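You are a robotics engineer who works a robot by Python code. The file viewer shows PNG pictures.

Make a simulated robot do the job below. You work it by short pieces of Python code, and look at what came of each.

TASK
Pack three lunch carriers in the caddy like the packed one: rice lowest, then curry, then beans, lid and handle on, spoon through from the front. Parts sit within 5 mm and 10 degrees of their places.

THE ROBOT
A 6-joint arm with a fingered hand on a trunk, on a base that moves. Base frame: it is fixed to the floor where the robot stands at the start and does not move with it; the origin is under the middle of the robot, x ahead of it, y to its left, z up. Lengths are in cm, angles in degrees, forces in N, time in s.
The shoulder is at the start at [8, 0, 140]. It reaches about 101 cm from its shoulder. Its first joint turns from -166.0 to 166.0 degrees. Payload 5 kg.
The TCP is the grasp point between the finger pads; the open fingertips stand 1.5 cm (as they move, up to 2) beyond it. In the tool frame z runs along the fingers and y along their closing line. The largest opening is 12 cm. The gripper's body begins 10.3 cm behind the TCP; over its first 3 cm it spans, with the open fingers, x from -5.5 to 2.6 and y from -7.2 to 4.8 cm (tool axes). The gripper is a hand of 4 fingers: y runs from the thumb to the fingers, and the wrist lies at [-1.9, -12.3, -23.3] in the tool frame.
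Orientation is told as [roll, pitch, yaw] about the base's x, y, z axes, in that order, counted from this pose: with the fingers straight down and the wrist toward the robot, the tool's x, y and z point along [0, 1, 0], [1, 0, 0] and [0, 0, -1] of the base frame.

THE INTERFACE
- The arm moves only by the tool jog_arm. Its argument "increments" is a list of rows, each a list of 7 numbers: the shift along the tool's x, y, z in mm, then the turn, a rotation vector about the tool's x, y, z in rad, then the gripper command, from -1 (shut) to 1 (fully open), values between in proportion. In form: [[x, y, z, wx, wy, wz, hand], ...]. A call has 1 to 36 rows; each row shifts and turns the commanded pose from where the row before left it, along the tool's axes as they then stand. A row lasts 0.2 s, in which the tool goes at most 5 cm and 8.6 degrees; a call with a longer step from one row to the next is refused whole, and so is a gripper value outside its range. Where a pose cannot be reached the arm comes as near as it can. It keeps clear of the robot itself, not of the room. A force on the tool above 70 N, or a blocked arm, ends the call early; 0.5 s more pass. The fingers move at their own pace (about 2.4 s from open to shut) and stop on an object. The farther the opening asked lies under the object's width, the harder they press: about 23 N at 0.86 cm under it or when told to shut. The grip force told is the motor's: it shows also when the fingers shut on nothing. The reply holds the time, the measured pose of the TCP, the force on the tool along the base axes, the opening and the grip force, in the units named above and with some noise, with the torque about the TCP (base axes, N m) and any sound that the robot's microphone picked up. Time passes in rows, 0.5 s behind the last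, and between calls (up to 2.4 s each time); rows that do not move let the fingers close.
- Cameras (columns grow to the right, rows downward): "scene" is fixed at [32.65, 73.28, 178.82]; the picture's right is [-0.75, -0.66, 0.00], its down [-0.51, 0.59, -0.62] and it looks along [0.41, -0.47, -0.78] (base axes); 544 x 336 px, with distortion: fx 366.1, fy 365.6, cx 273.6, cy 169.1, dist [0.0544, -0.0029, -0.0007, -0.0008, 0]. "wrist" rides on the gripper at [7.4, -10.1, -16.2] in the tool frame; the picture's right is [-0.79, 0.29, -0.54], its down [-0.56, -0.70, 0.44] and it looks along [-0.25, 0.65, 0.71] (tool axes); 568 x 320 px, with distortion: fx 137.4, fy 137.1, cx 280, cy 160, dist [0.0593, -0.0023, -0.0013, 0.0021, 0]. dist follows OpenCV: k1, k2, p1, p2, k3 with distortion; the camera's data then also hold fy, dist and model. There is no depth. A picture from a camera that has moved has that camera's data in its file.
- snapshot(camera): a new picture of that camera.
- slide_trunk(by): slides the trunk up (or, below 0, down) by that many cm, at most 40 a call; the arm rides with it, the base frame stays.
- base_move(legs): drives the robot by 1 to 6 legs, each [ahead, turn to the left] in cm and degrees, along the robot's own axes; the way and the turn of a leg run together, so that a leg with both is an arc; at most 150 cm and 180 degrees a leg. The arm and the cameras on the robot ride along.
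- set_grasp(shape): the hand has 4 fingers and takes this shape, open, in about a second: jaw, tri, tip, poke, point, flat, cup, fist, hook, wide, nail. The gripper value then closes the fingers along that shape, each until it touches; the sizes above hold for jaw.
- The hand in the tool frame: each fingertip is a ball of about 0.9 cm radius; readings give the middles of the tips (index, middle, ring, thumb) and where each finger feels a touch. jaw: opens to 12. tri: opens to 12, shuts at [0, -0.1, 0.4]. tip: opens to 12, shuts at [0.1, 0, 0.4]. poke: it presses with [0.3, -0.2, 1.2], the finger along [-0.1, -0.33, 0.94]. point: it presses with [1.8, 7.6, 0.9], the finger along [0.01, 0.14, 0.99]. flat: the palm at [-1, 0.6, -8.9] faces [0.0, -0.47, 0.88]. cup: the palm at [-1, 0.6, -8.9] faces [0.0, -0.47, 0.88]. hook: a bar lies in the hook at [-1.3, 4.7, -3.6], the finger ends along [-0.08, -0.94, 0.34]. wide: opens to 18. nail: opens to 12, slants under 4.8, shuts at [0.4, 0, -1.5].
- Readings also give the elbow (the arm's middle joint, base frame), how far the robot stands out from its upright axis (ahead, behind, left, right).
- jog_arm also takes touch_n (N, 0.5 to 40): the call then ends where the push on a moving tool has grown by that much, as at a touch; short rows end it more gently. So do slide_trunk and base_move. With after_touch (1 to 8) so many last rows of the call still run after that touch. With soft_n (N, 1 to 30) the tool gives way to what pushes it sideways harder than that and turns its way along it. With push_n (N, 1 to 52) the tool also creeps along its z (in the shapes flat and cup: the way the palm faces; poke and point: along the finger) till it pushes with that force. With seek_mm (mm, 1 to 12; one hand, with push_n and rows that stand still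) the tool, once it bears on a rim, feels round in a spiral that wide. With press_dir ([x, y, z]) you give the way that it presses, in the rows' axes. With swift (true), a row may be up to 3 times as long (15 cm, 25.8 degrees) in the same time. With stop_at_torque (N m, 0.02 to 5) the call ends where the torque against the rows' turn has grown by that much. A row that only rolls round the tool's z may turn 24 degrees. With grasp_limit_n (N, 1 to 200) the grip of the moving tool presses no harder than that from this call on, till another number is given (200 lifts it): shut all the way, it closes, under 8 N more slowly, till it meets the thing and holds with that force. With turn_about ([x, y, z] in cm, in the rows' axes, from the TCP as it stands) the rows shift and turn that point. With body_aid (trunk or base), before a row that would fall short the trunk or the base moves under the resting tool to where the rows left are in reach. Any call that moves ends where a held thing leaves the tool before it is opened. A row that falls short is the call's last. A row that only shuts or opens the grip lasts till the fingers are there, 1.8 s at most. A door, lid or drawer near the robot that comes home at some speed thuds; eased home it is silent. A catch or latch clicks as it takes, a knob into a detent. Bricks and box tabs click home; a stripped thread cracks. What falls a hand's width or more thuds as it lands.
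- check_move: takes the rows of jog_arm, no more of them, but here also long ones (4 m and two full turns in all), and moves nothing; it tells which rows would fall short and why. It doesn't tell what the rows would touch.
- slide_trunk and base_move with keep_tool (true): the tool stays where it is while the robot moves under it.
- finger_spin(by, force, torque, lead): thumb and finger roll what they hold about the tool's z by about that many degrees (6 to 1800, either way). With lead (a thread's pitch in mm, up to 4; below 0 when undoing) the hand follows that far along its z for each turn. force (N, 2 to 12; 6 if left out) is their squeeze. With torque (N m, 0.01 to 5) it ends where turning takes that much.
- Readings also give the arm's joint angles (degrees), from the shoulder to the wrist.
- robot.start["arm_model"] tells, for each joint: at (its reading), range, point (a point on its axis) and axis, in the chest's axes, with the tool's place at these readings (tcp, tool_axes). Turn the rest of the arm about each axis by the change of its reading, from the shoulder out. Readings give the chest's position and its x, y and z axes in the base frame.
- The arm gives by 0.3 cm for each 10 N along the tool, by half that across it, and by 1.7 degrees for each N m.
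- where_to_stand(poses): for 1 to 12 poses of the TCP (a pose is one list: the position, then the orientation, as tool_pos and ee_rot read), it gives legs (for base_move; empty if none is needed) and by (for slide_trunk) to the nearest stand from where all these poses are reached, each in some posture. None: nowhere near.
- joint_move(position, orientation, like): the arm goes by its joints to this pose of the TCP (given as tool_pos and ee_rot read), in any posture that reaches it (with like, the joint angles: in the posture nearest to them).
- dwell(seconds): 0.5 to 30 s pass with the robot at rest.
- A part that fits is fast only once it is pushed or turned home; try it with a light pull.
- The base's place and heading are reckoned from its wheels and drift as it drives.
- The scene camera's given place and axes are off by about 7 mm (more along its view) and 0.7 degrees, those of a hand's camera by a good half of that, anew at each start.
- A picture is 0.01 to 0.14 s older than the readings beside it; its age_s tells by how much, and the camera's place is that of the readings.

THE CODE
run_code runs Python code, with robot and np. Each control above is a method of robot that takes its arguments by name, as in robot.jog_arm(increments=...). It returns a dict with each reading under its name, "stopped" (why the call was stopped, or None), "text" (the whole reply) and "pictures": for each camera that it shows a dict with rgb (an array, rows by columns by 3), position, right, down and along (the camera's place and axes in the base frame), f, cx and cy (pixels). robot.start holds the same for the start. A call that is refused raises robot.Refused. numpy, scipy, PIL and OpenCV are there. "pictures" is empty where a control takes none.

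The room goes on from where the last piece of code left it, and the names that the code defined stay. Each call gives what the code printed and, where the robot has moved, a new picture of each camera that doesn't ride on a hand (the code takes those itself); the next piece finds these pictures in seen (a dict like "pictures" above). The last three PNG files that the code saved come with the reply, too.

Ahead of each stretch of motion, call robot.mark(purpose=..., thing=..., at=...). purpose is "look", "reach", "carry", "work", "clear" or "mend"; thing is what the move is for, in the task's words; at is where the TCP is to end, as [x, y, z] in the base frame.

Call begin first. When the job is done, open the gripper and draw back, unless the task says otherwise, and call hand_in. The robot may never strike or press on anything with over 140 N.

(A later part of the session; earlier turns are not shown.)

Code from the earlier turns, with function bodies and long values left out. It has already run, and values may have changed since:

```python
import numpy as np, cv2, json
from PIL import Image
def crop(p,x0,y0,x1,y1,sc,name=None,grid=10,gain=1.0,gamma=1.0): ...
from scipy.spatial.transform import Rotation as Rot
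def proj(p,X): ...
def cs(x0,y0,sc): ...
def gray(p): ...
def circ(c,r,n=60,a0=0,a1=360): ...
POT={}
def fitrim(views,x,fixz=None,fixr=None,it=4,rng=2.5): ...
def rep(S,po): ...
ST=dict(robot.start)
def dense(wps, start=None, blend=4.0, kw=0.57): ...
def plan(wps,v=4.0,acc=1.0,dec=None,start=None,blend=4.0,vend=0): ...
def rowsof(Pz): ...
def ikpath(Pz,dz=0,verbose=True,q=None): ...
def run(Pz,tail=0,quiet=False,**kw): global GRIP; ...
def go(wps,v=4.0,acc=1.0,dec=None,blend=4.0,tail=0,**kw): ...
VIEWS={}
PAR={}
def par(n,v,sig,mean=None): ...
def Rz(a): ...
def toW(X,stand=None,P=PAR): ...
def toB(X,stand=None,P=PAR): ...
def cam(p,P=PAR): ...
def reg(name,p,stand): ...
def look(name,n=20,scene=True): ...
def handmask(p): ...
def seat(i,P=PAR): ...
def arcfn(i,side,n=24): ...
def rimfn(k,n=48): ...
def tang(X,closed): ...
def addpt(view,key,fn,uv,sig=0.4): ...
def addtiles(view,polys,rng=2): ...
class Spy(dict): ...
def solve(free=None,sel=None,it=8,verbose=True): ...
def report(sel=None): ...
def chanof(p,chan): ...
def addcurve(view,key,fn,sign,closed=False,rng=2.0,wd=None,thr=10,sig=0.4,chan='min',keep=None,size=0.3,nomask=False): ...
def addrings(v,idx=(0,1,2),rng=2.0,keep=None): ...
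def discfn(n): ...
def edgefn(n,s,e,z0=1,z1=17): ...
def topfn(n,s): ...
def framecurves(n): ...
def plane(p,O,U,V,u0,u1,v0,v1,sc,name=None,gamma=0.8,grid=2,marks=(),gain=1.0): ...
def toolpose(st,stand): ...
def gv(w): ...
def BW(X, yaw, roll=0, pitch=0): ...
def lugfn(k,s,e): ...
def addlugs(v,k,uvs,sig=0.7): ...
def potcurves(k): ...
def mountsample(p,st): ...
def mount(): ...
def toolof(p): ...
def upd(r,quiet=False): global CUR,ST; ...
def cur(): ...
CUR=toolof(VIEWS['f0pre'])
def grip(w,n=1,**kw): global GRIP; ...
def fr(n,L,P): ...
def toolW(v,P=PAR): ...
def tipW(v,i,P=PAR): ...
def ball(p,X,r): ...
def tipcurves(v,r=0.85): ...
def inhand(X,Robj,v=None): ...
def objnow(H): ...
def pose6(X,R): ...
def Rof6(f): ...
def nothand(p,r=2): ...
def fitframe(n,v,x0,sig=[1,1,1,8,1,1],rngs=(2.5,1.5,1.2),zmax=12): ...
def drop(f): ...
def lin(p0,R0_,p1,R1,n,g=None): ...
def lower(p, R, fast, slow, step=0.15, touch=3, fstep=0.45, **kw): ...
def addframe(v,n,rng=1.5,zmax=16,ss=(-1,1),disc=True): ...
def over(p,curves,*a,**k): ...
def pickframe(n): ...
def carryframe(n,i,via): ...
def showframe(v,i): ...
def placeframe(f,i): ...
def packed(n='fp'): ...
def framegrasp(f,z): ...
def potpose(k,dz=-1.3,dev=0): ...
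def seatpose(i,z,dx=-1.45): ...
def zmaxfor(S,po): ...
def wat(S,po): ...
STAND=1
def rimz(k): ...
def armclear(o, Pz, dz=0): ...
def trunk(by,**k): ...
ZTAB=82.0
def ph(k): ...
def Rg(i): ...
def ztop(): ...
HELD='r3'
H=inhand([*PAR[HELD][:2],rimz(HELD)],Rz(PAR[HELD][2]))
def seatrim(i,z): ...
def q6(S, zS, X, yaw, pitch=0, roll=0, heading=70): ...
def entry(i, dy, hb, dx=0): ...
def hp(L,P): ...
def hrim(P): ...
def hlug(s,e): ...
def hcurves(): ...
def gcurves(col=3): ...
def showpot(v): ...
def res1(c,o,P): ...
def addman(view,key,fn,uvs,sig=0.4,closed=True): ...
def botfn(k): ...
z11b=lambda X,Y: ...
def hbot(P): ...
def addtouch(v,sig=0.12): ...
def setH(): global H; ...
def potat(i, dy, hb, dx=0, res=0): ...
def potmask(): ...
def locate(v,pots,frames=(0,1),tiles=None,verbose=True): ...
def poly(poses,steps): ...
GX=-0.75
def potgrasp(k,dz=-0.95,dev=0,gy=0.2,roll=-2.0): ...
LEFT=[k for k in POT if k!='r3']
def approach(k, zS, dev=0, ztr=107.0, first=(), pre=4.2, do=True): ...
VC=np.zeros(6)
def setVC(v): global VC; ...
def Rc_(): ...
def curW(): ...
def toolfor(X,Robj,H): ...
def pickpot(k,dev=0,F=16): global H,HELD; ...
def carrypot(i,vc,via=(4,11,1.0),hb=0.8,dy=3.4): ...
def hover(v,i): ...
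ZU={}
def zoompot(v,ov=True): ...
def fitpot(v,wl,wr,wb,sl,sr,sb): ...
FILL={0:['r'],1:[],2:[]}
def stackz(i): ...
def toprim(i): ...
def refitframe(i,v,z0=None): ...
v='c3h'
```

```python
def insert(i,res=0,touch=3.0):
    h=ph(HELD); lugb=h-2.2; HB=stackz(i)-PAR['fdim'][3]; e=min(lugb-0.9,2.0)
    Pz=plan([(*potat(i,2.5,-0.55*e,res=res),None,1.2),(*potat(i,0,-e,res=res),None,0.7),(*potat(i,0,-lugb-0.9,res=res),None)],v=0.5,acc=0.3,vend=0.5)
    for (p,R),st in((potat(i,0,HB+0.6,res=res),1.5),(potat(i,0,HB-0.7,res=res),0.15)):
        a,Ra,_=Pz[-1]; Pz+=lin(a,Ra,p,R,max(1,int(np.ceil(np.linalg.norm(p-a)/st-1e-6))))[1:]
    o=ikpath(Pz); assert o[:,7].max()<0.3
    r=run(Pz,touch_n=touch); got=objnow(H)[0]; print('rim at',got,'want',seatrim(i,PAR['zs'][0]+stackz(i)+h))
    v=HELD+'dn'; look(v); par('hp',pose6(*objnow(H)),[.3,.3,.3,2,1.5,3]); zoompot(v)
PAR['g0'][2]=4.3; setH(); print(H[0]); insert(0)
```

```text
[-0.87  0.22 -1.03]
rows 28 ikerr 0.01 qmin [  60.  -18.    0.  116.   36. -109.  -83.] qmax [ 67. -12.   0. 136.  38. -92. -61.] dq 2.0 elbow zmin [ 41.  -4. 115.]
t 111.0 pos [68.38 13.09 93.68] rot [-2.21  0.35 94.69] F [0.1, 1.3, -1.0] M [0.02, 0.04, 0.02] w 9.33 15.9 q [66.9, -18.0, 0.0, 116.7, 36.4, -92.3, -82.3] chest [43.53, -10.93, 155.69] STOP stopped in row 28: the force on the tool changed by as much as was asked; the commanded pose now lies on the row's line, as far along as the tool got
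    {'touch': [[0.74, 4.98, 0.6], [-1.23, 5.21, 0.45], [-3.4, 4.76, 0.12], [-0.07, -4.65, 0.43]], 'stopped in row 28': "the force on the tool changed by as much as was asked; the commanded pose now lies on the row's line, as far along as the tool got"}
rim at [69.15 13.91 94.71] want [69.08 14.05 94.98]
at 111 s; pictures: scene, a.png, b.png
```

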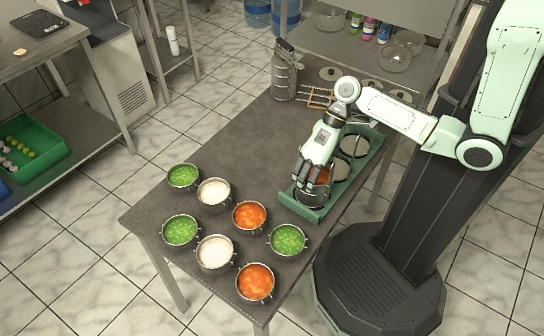

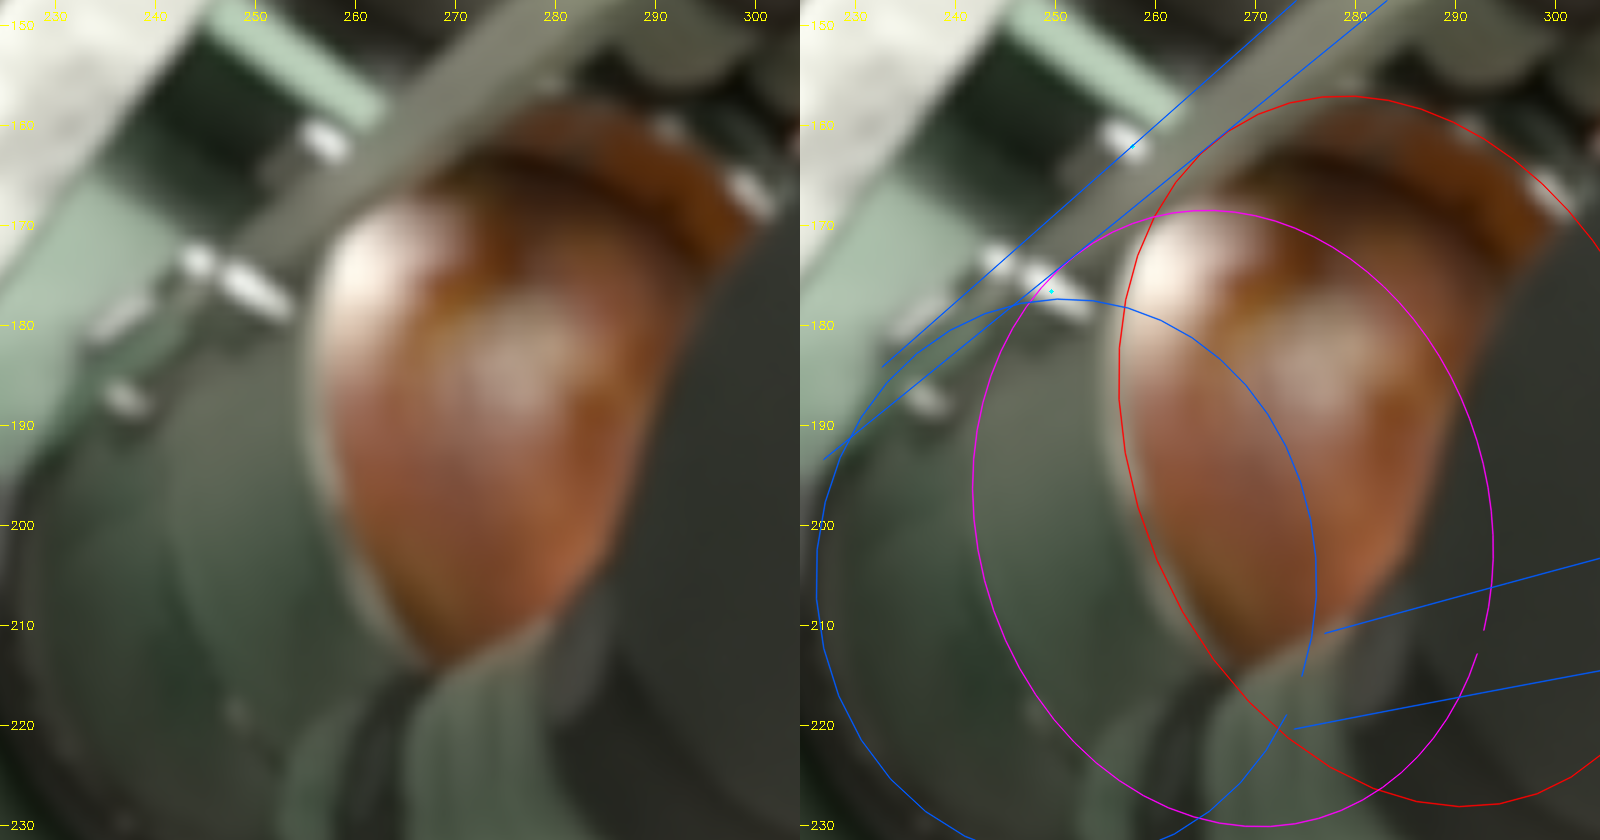

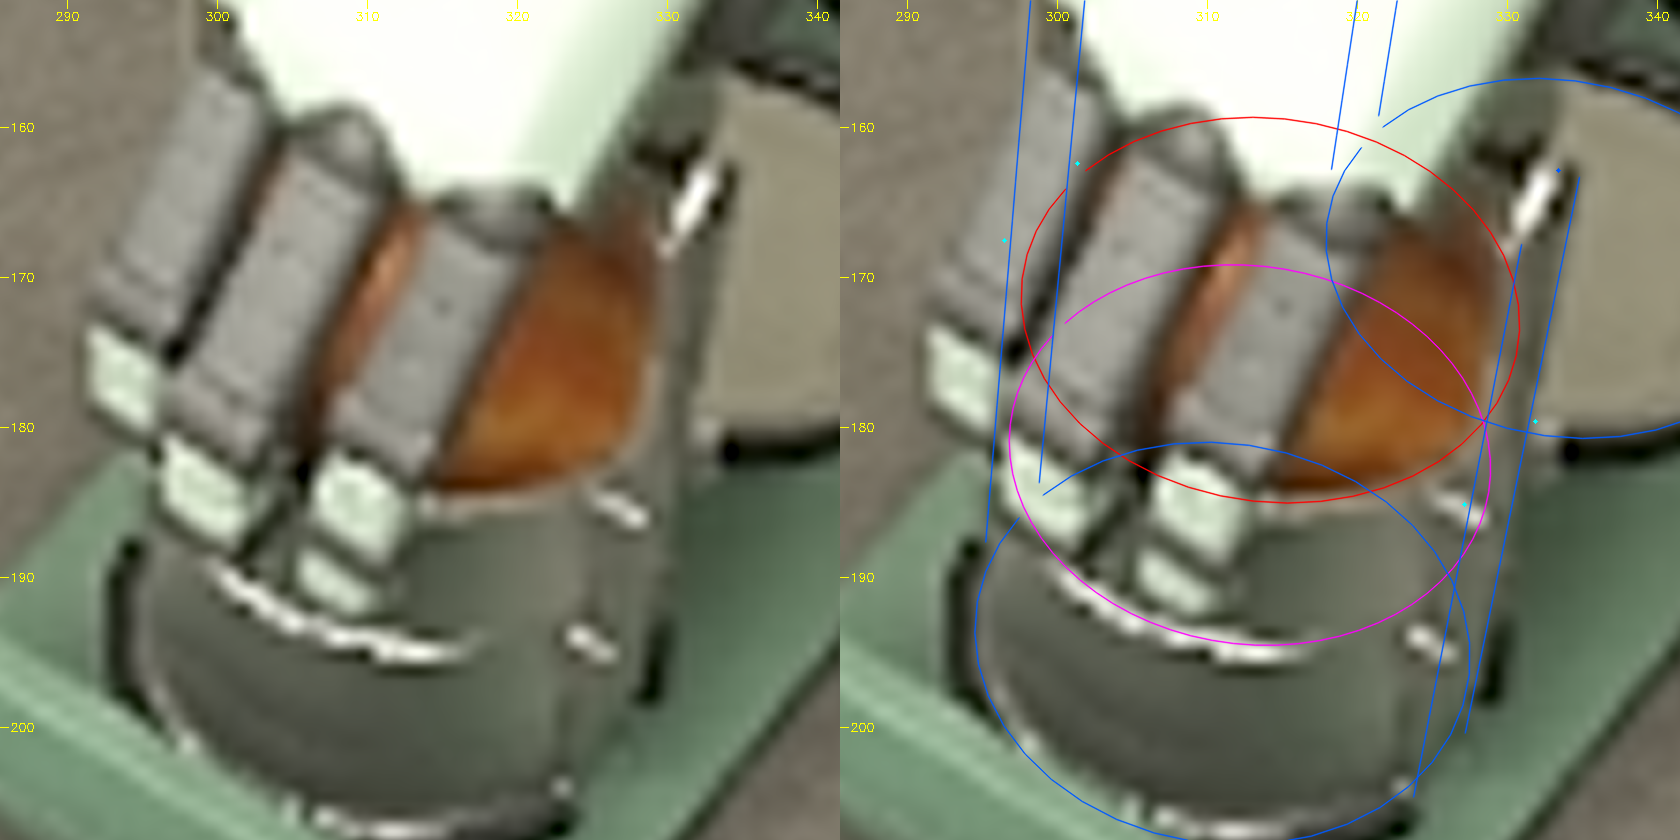

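```python
NEST=0.27
def stackz(i): return sum(PAR['pz']['rcb'.index(c)]-ZTAB for c in FILL[i])-NEST*len(FILL[i])   # where the next pot's foot stands
def release(i,w=11.4):
    p0,_=cur(); robot.mark(purpose='clear',thing={'r':'rice','c':'curry','b':'beans'}[HELD[0]]+' pot',at=[round(p0[0],1),round(p0[1],1),106.5])
    grip(w,1); FILL[i].append(HELD[0])
release(0)
approach('b2',136.5,ztr=106.3)
v='b2pre'; over(cam(v+'_s'),gcurves()+[(fr('g0',circ([0,0,11.05],4.9),PAR),0)],(280,130,350,220),10,'b.png')
```

```text
t 112.7 pos [68.39 13.09 93.65] rot [-2.24  0.45 94.69] F [-0.7, -0.4, 0.2] M [0.03, 0.01, 0.03] w 11.27 0.0 q [66.8, -18.0, 0.0, 116.7, 36.3, -92.2, -82.2] chest [43.53, -10.92, 155.69]  
    {'mean force': [-0.05, -0.06, -0.16]}
rows 17 ikerr 0.00 qmin [  36.  -18.    0.   51.   36. -110.  -83.] qmax [ 67.  48.   0. 134.  39. -92. -63.] dq 11.0 elbow zmin [ 47.  -2. 115.]
(np.float64(14.0), array([ 36.,  -4., 116.])) zt 108.7972865242488
rows 1 ikerr 0.01 qmin [ 36.  48.   0.  43.  37. -92. -87.] qmax [ 36.  48.   0.  51.  37. -87. -83.] dq 8.0 elbow zmin [ 70.  18. 112.]
(np.float64(10.8), array([ 70.,  19., 112.]))
t 116.6 pos [ 87.71  49.81 108.96] rot [ -2.26  -0.03 126.56] F [0.0, 0.4, 1.5] M [-0.03, 0.03, 0.0] w 11.9 0.1 q [35.6, 47.1, 0.0, 52.0, 36.9, -93.0, -82.3] chest [43.53, -10.93, 155.69]  
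t 119.5 pos [87.8  49.59 89.92] rot [ -2.17  -0.12 126.41] F [0.2, -0.6, 0.2] M [0.0, -0.01, 0.0] w 11.9 0.1 q [35.7, 47.0, 0.0, 51.8, 36.9, -92.7, -82.5] chest [43.57, -10.89, 136.77]  
v_b2pre [-0.09  0.22  0.05 -0.11 -0.07 -0.23] +- [0.02 0.02 0.03 0.07 0.06 0.04]
at 119 s; pictures: scene, a.png, b.png
```

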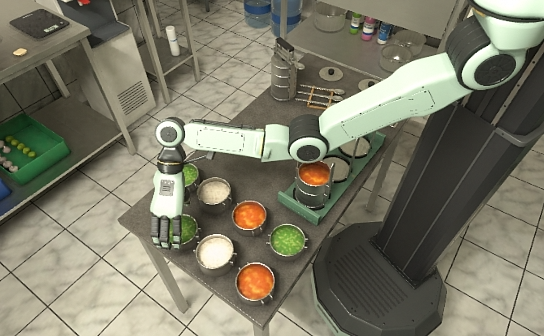

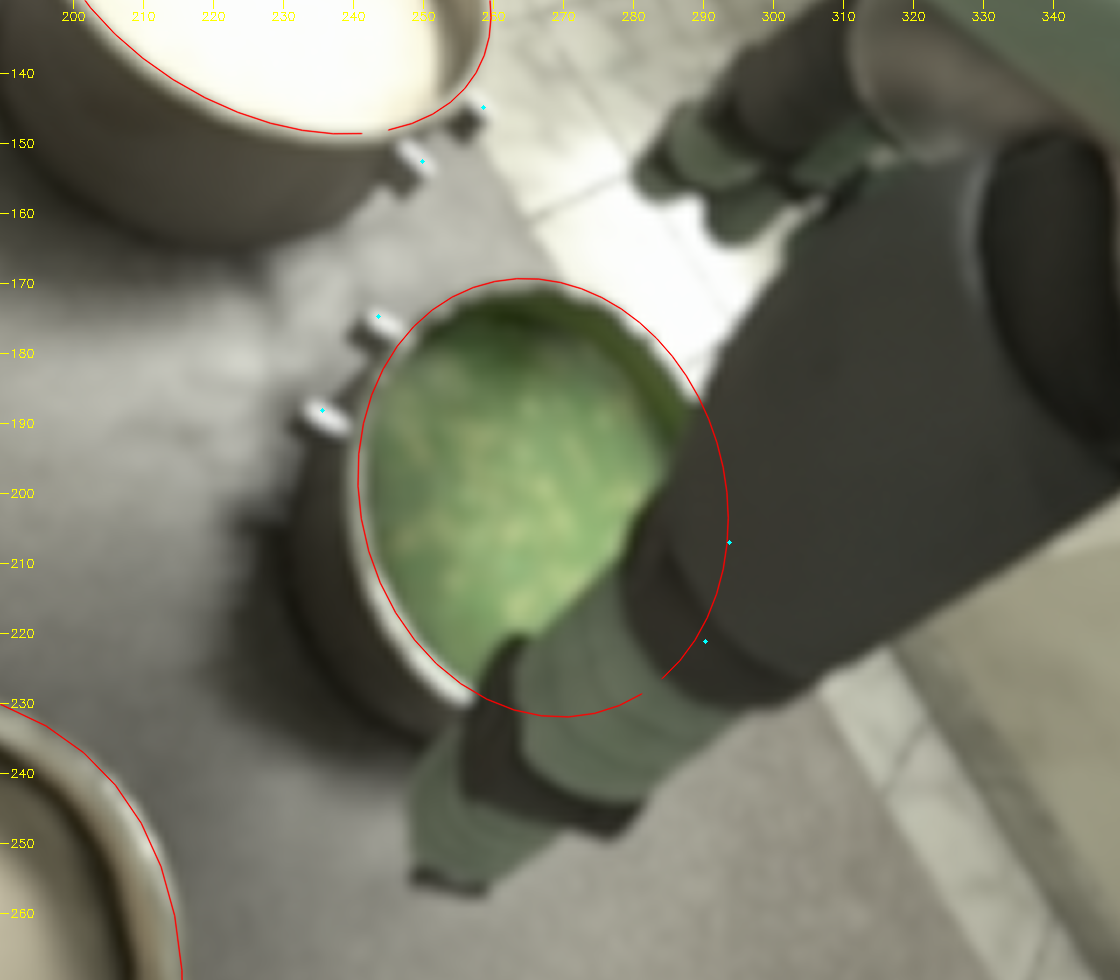

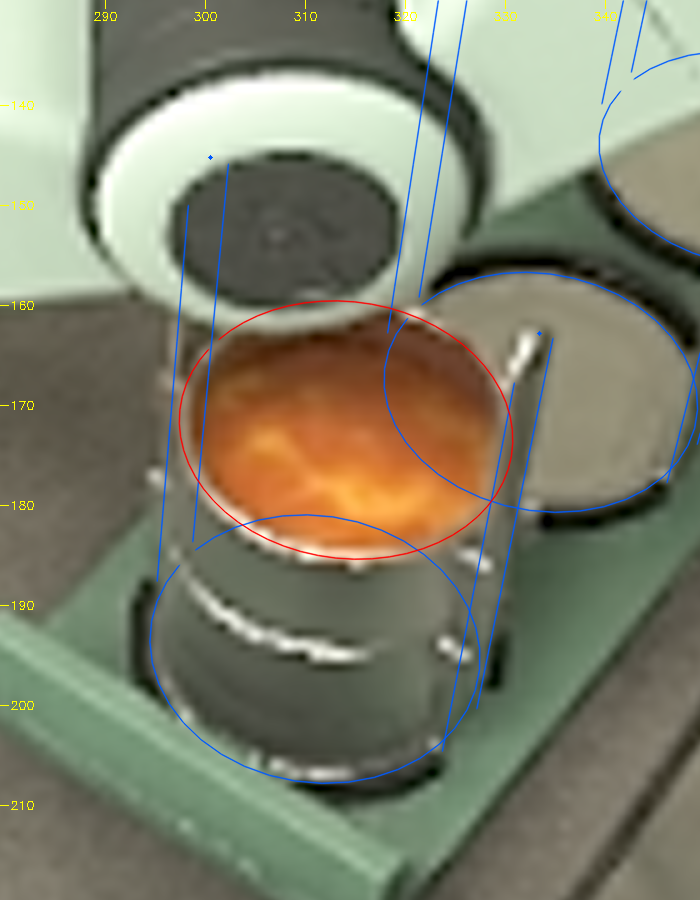

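```python
GX=-0.85
pickpot('b2')
carrypot(0,'c3h',via=(3,11,1.0))
```

```text
rows 6 ikerr 0.01 qmin [ 36.  47.   0.  44.  37. -93. -87.] qmax [ 36.  47.   0.  52.  37. -87. -83.] dq 2.0 elbow zmin [ 70.  18. 112.]
t 122.5 pos [87.79 49.41 85.21] rot [ -2.18  -0.11 126.42] F [0.6, -0.5, -1.0] M [0.04, 0.01, 0.04] w 9.58 16.1 q [35.9, 46.9, 0.0, 44.1, 37.0, -86.6, -87.3] chest [43.59, -10.85, 136.76]  
    {'mean force': [-0.33, 0.63, -0.02], 'touch': [[0.59, 4.62, 0.57], [-1.29, 4.89, 0.46], [-3.38, 4.43, 0.02], [-0.08, -4.9, 0.32]]}
[[0.73, 5.21, 0.61], [-1.49, 5.62, 0.52], [-3.6, 5.11, 0.01], [0.0, -5.62, 0.37]]
H [-0.94  0.12 -1.09]
t 125.2 pos [ 87.68  49.45 104.58] rot [ -2.1   -0.06 126.4 ] F [-0.6, 0.7, -0.8] M [-0.06, 0.02, -0.01] w 9.57 16.2 q [35.9, 46.9, 0.0, 44.9, 36.9, -87.3, -86.9] chest [43.57, -10.85, 155.68]  
    {'touch': [[0.61, 4.56, 0.42], [-1.22, 4.94, 0.38], [-3.41, 4.38, -0.06], [-0.13, -4.89, 0.32]]}
rows 17 ikerr 0.00 qmin [  36.  -12.    0.   45.   33. -108.  -87.] qmax [ 59.  47.   0. 135.  38. -87. -52.] dq 11.0 elbow zmin [ 45.  -3. 115.]
t 129.0 pos [ 67.92  16.66 107.14] rot [-1.95  0.07 95.4 ] F [-0.8, 1.0, -1.6] M [0.01, 0.04, 0.01] w 9.66 16.1 q [59.4, -11.8, 0.0, 135.2, 37.9, -108.4, -61.8] chest [43.53, -10.89, 155.68]  
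    {'touch': [[0.57, 4.49, 0.44], [-1.37, 4.88, 0.42], [-3.53, 4.41, -0.03], [-0.16, -4.88, 0.42]]}
[[0.78, 5.09, 0.48], [-1.38, 5.59, 0.51], [-3.67, 5.14, 0.07], [0.03, -5.54, 0.44]]
v_b2h [ 0.02  0.05  0.03  0.06 -0.14 -0.13] +- [0.03 0.03 0.04 0.07 0.08 0.06]
hp [ 68.81  17.43 108.29   4.68  -0.01   0.08]
at 129 s; pictures: scene, a.png, b.png
```

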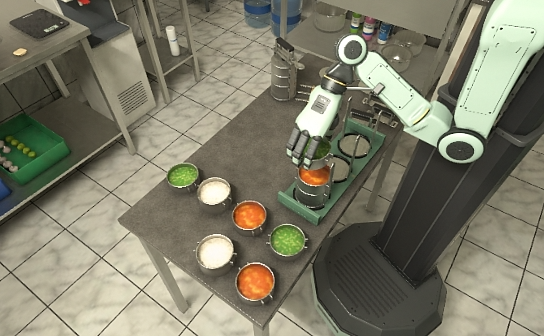

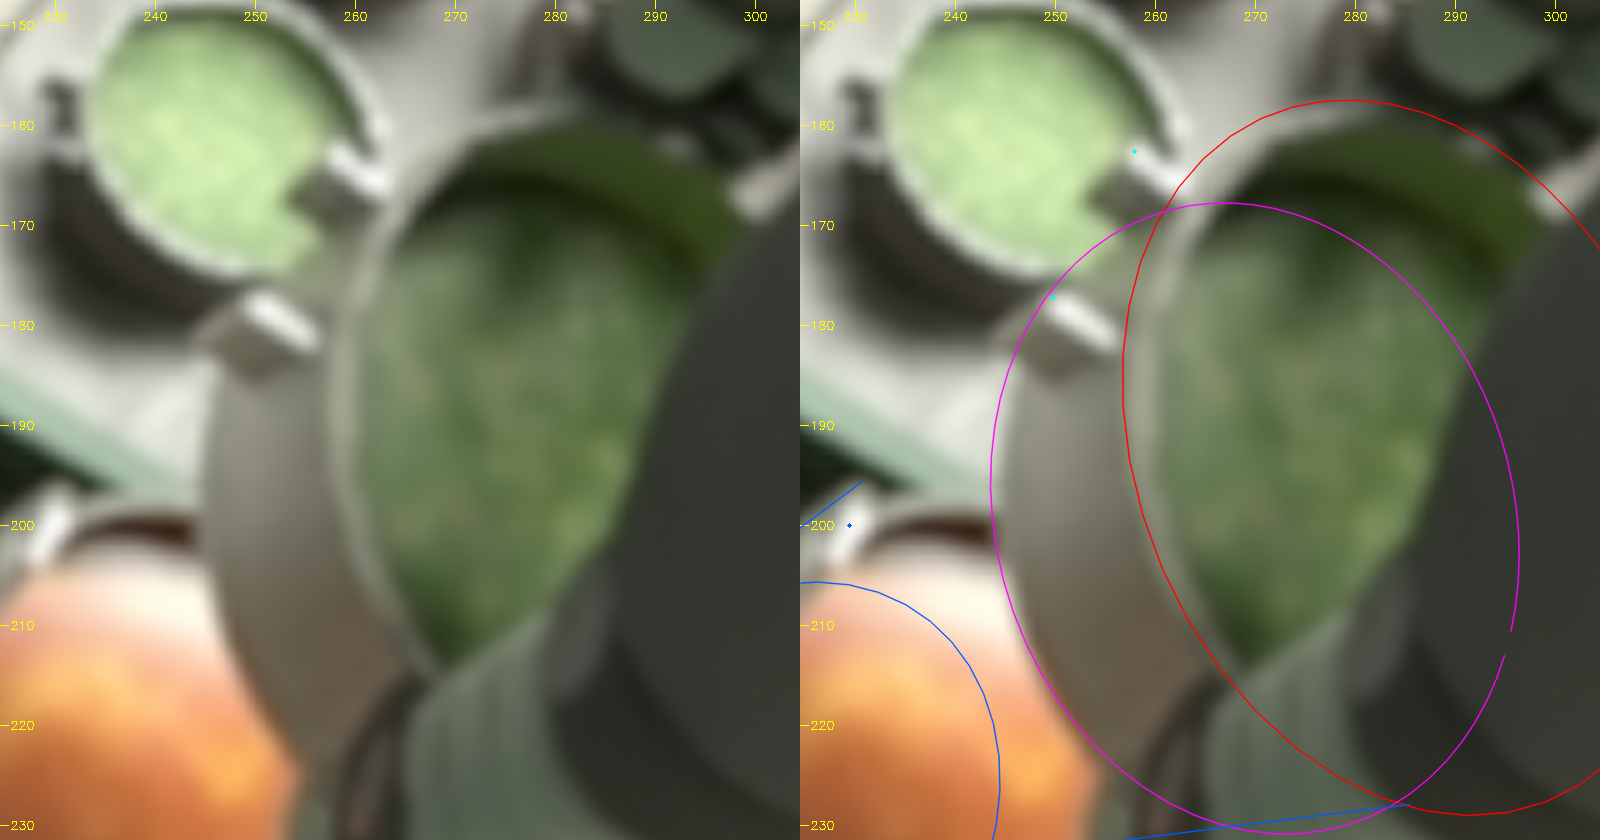

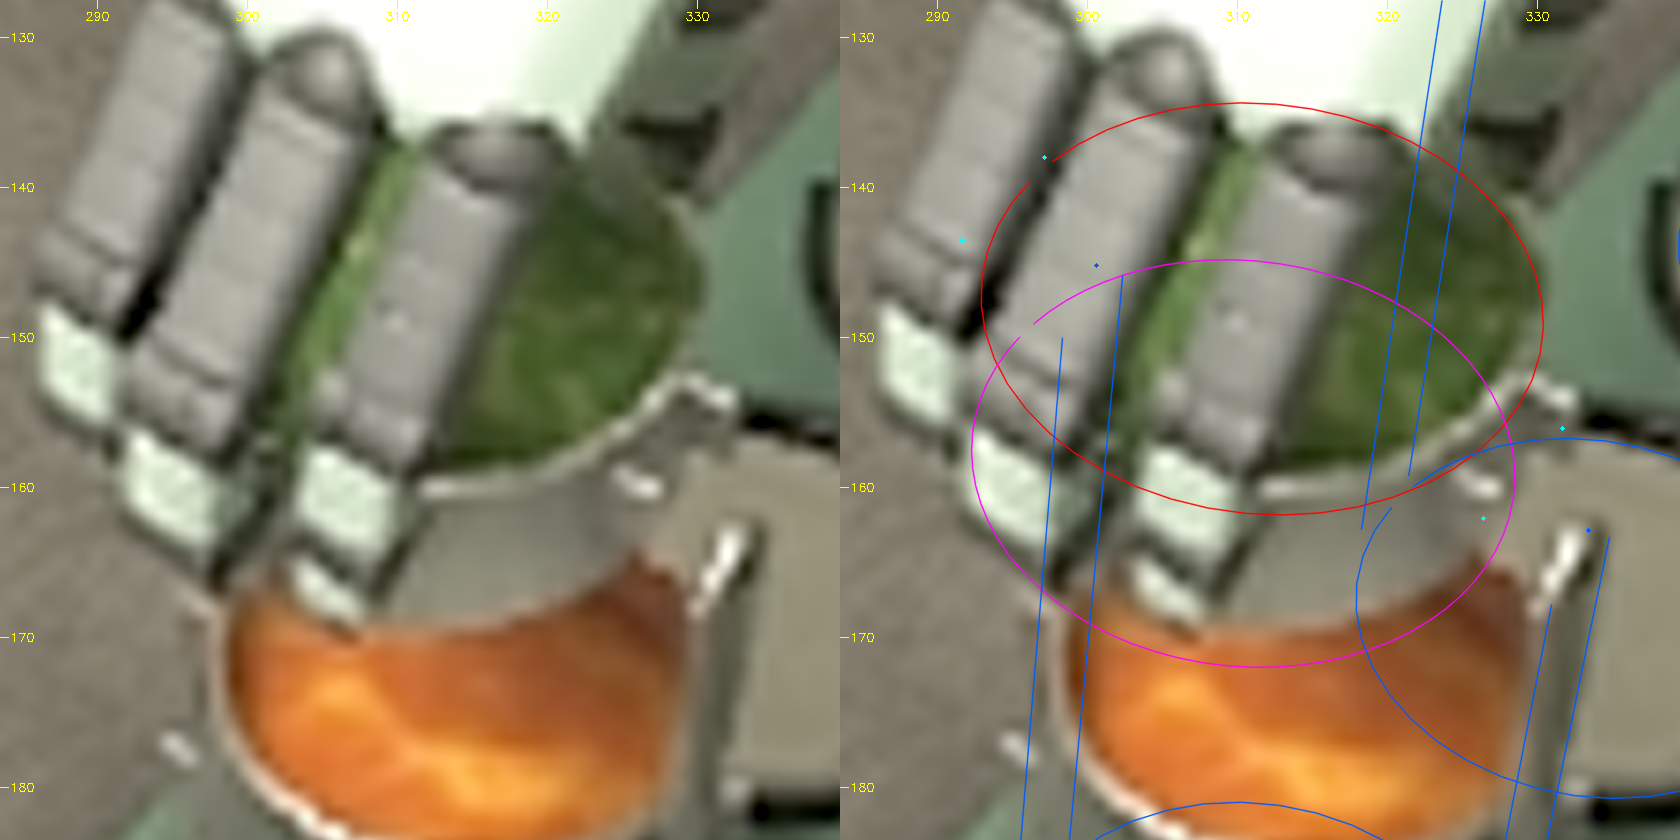

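```python
v='b2h'
fitpot(v,[(353,168),(275,318)],[(530,112),(460,145),(395,215),(355,300),(340,400),(355,520),(400,630)],[(205,420),(200,520),(215,620),(255,715)],
 [(640,483),(712,392)],[(440,489),(530,477),(620,435),(690,350),(705,285),(680,205)],[(440,628),(520,615),(600,580)])
```

```text
hp [ 69.09  17.15 108.53   4.75  -0.18   1.3 ] +- [0.03 0.04 0.08 0.71 0.8  0.9 ]
('b2h', 'hpl1') 2 med 0.17 rms 0.17 [-0.2 -0.1]
('b2h', 'hpl-1') 2 med 0.25 rms 0.30 [-0.4 -0.1]
('b2h_s', 'hpl1') 2 med 0.27 rms 0.27 [0.2 0.3]
('b2h_s', 'hpl-1') 2 med 0.51 rms 0.53 [0.7 0.4]
('b2h', 'hprim') 7 med 0.28 rms 0.29 
('b2h', 'hpbot') 4 med 0.26 rms 0.30 
('b2h_s', 'hprim') 6 med 0.24 rms 0.22 
('b2h_s', 'hpbot') 3 med 0.71 rms 0.67 
('b2h', 'hptouch') 4 med 0.14 rms 0.15
at 129 s; pictures: a.png, b.png
```

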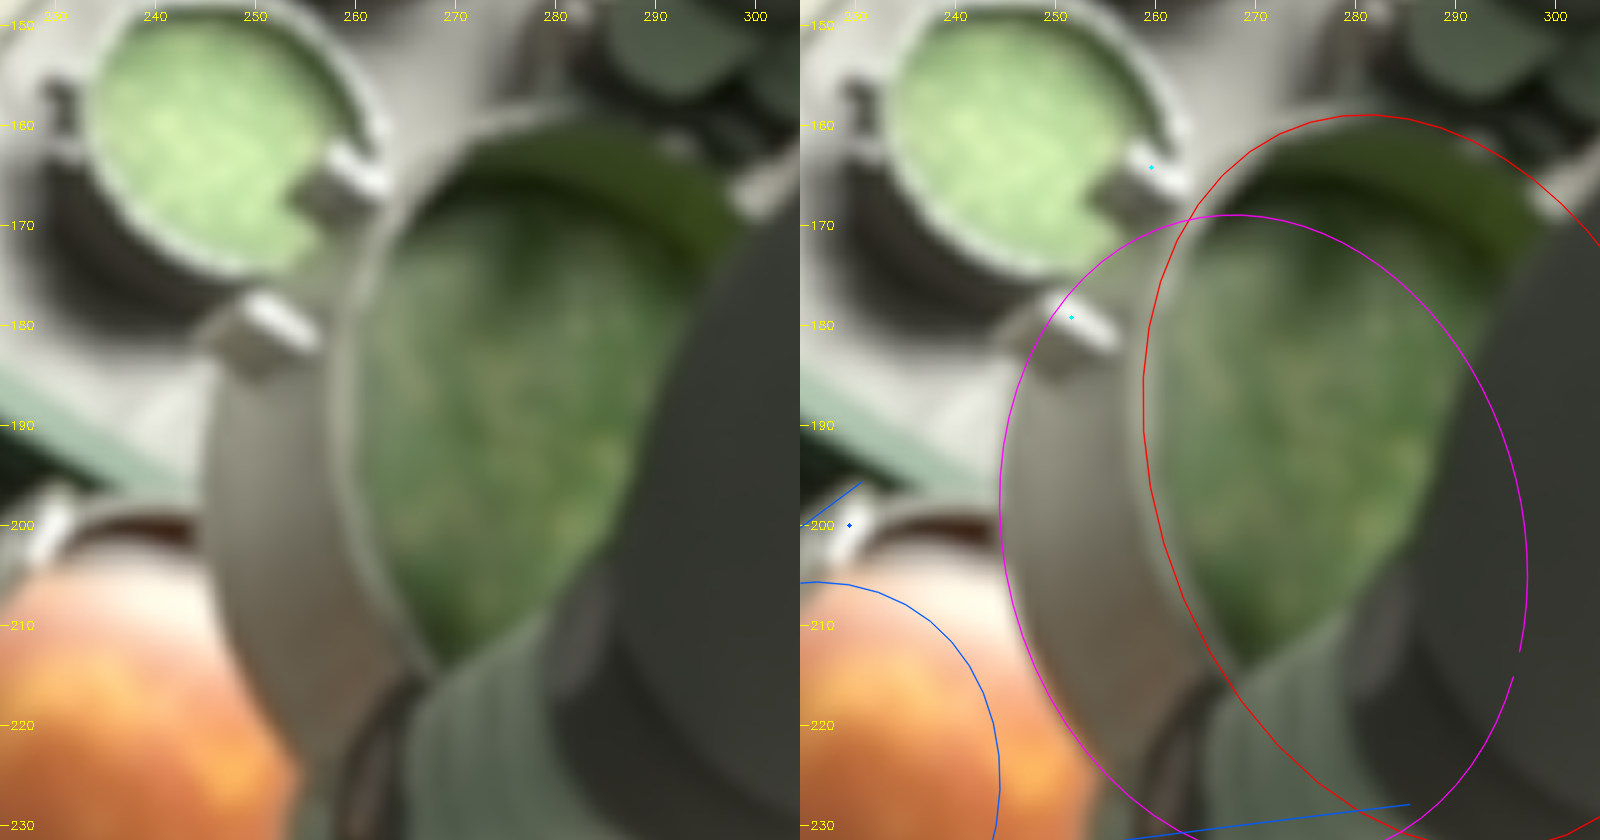

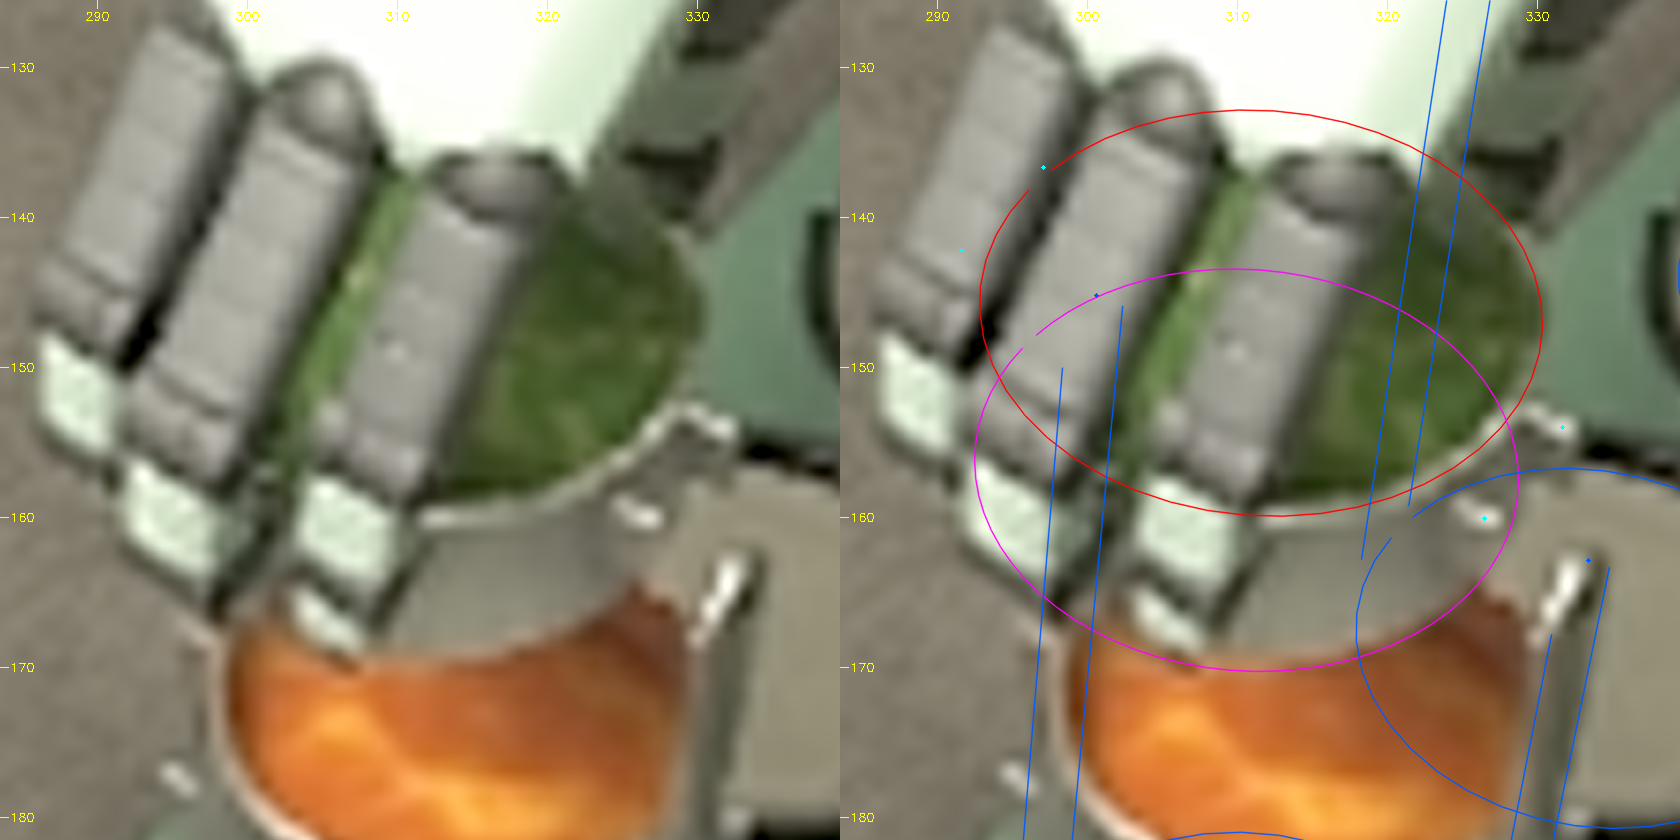

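```python
setH(); print(H[0],ph(HELD)); insert(0,res=0.3)
```

```text
[-1.2  -0.18 -1.32] 4.383461146775687
rows 26 ikerr 0.01 qmin [  59.  -18.    0.  122.   37. -108.  -79.] qmax [ 66. -12.   0. 135.  38. -95. -62.] dq 2.0 elbow zmin [ 41.  -4. 115.]
t 135.4 pos [68.07 13.71 97.52] rot [-2.99 -0.27 94.94] F [0.2, 0.6, -0.8] M [0.04, -0.01, 0.01] w 9.66 16.1 q [66.2, -18.2, 0.0, 123.0, 37.0, -96.2, -78.6] chest [43.52, -10.9, 155.68] STOP stopped in row 24: the force on the tool changed by as much as was asked; the commanded pose now lies on the row's line, as far along as the tool got
    {'touch': [[0.56, 4.46, 0.5], [-1.25, 4.9, 0.46], [-3.46, 4.41, 0.01], [-0.09, -4.87, 0.35]], 'stopped in row 24': "the force on the tool changed by as much as was asked; the commanded pose now lies on the row's line, as far along as the tool got"}
rim at [69.18 14.18 98.94] want [69.08 14.05 98.82]
at 135 s; pictures: scene, a.png, b.png
```

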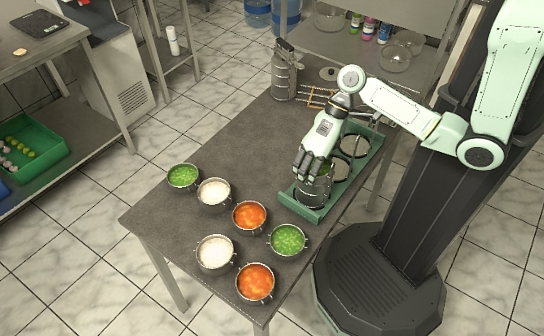

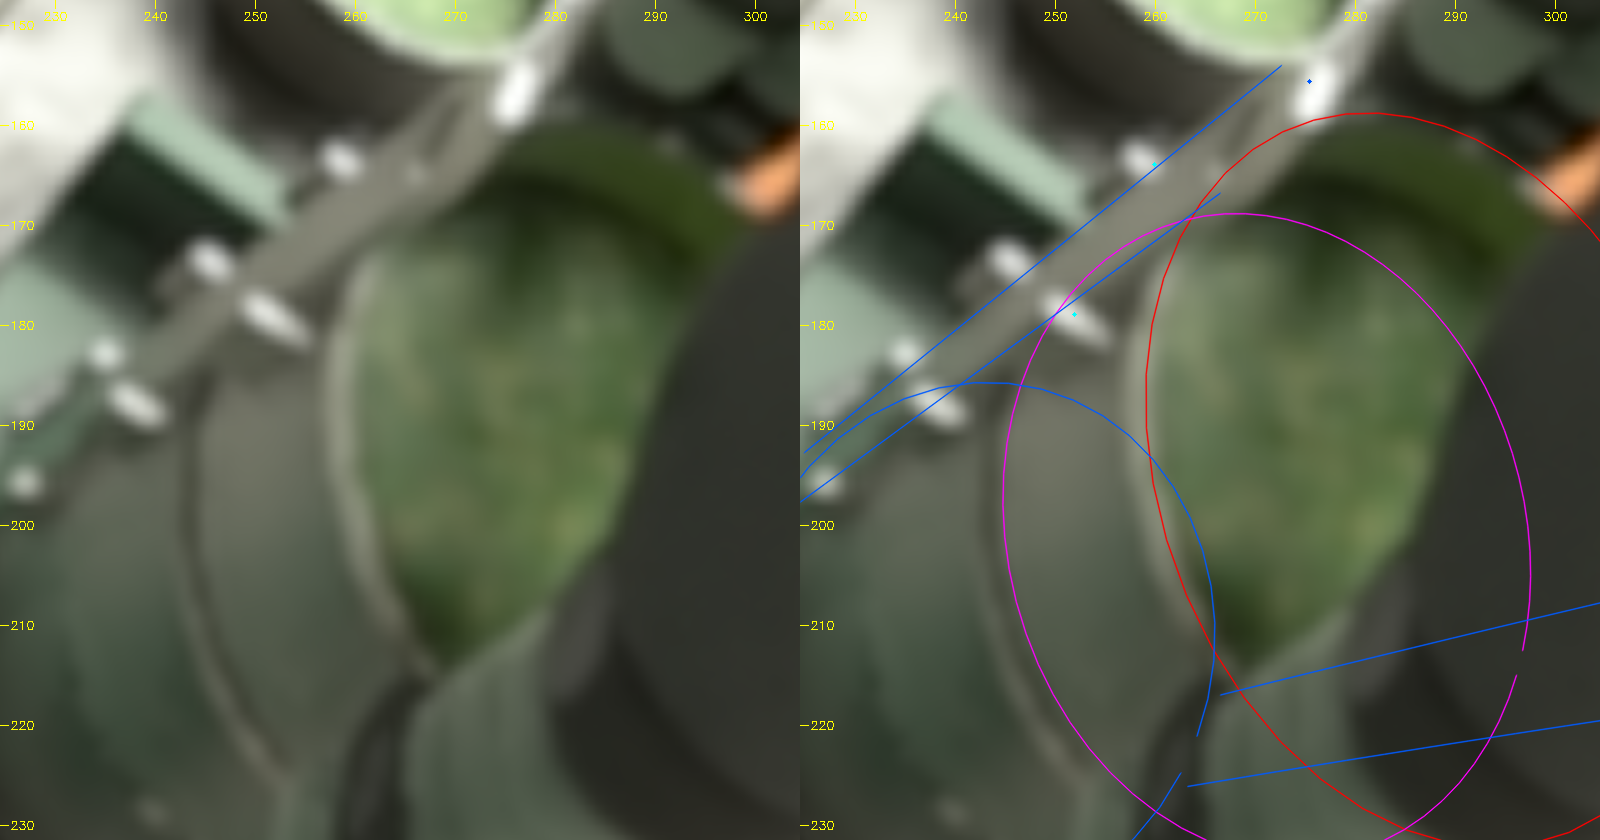

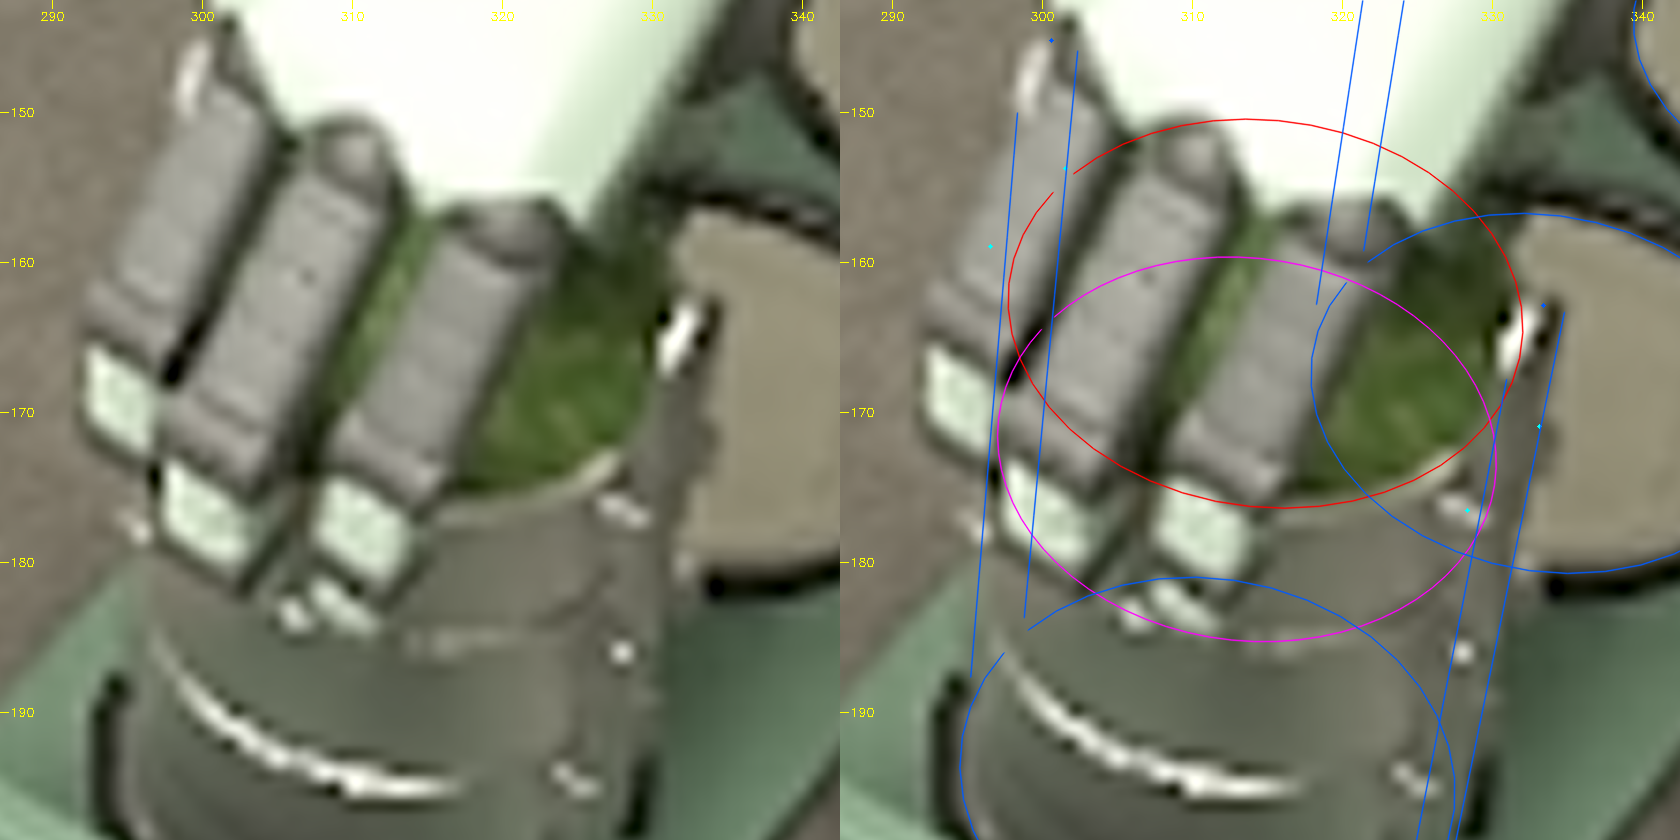

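```python
def approach(k,zS=None,dev=0,ztr=106.0,pre=4.2,via=None):
    p,R=potgrasp(k,dev=dev); p0,Rc=cur(); dz=0 if zS is None else zS-ST['chest position'][2]; zt=p[2]+pre-dz
    wp=[(np.r_[p0[:2],max(ztr,p0[2])],Rc,None,2.0)]
    if zt<ztr-1:   # stay high till the straps are passed
        q=via if via is not None else p0[:2]+(p[:2]-p0[:2])*0.65
        wp+=[(np.r_[q,ztr],Rot.from_rotvec(0.7*Rot.from_matrix(R@Rc.T).as_rotvec()).as_matrix()@Rc,gv(12.2),6.0)]
        if zt<96: wp+=[(p+[0,0,pre+4-dz],R,None,3.0)]
    Pz=plan(wp+[(np.r_[p[:2],zt],R,gv(12.2))],v=4.5,acc=1.0); o=ikpath(Pz); print(armclear(o,Pz),'zt',zt)
    P2=[(p+[0,0,pre],R,0),(p,R,0)]; o2=ikpath(P2,dz=dz,q=o[-1,:7]); ac=armclear(o2,P2,dz); print(ac)
    assert o[:,7].max()<0.3 and o2[:,7].max()<0.1 and ac[0]>8.5
    robot.mark(purpose='reach',thing={'r':'rice','c':'curry','b':'beans'}[k[0]]+' pot',at=p.round(1).tolist())
    run(Pz)
    if abs(dz)>0.5: trunk(dz)
    v=k+'pre'; look(v); VIEWS[v]['mask']=handmask(None)
    for rng in(2,1.3):
        for kk in LEFT: addcurve(v,kk,rimfn(kk),1,True,rng=rng,size=.2,sig=0.5)
        solve(['v_'+v],verbose=rng==1.3)
    over(cam(v),sum([potcurves(kk) for kk in LEFT],[]),(190,130,350,270),7,'a.png')
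def showstack(v,i,name='b.png'):
    u=np.round(proj(cam(v+'_s'),seat(i)+[0,0,92])[0]).astype(int); bx=(u[0]-32,u[1]-42,u[0]+32,u[1]+38)
    cv=[fr('g%d'%i,circ([0,0,z],4.9),PAR) for z in(6.3,11.0,15.1)[:len(FILL[i])]]
    Image.fromarray(np.hstack([crop(cam(v+'_s'),*bx,11,gamma=.8),over(cam(v+'_s'),gcurves()+cv,bx,11)])).save(name)
release(0)
approach('r1')
showstack('r1pre',0)
```

```text
t 136.7 pos [68.07 13.71 97.52] rot [-2.99 -0.21 94.94] F [0.1, 0.4, -0.3] M [0.02, -0.02, 0.01] w 11.16 0.0 q [66.2, -18.2, 0.0, 123.0, 36.9, -96.2, -78.6] chest [43.52, -10.9, 155.68]  
    {'mean force': [-0.1, -0.15, -0.31]}
rows 16 ikerr 0.01 qmin [  27.  -18.    0.   65.   32. -107.  -78.] qmax [ 66.  23.   0. 134.  39. -72. -57.] dq 10.0 elbow zmin [ 45.  -3. 115.]
(np.float64(16.3), array([ 55.,   8., 117.])) zt 91.52689105722001
rows 1 ikerr 0.01 qmin [ 27.  23.   0.  55.  34. -72. -77.] qmax [ 27.  25.   0.  65.  36. -66. -72.] dq 10.0 elbow zmin [ 58.  12. 120.]
(np.float64(16.2), array([ 59.,  13., 120.]))
t 140.4 pos [74.51 47.99 91.34] rot [ -1.93   0.24 114.04] F [0.4, -0.1, -0.9] M [0.0, 0.01, 0.0] w 11.91 0.1 q [27.5, 23.4, 0.0, 64.3, 33.9, -72.0, -71.8] chest [43.53, -10.89, 155.68]  
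v_r1pre [-0.05  0.15  0.   -0.02 -0.03 -0.18] +- [0.02 0.01 0.03 0.09 0.08 0.05]
at 140 s; pictures: scene, a.png, b.png
```

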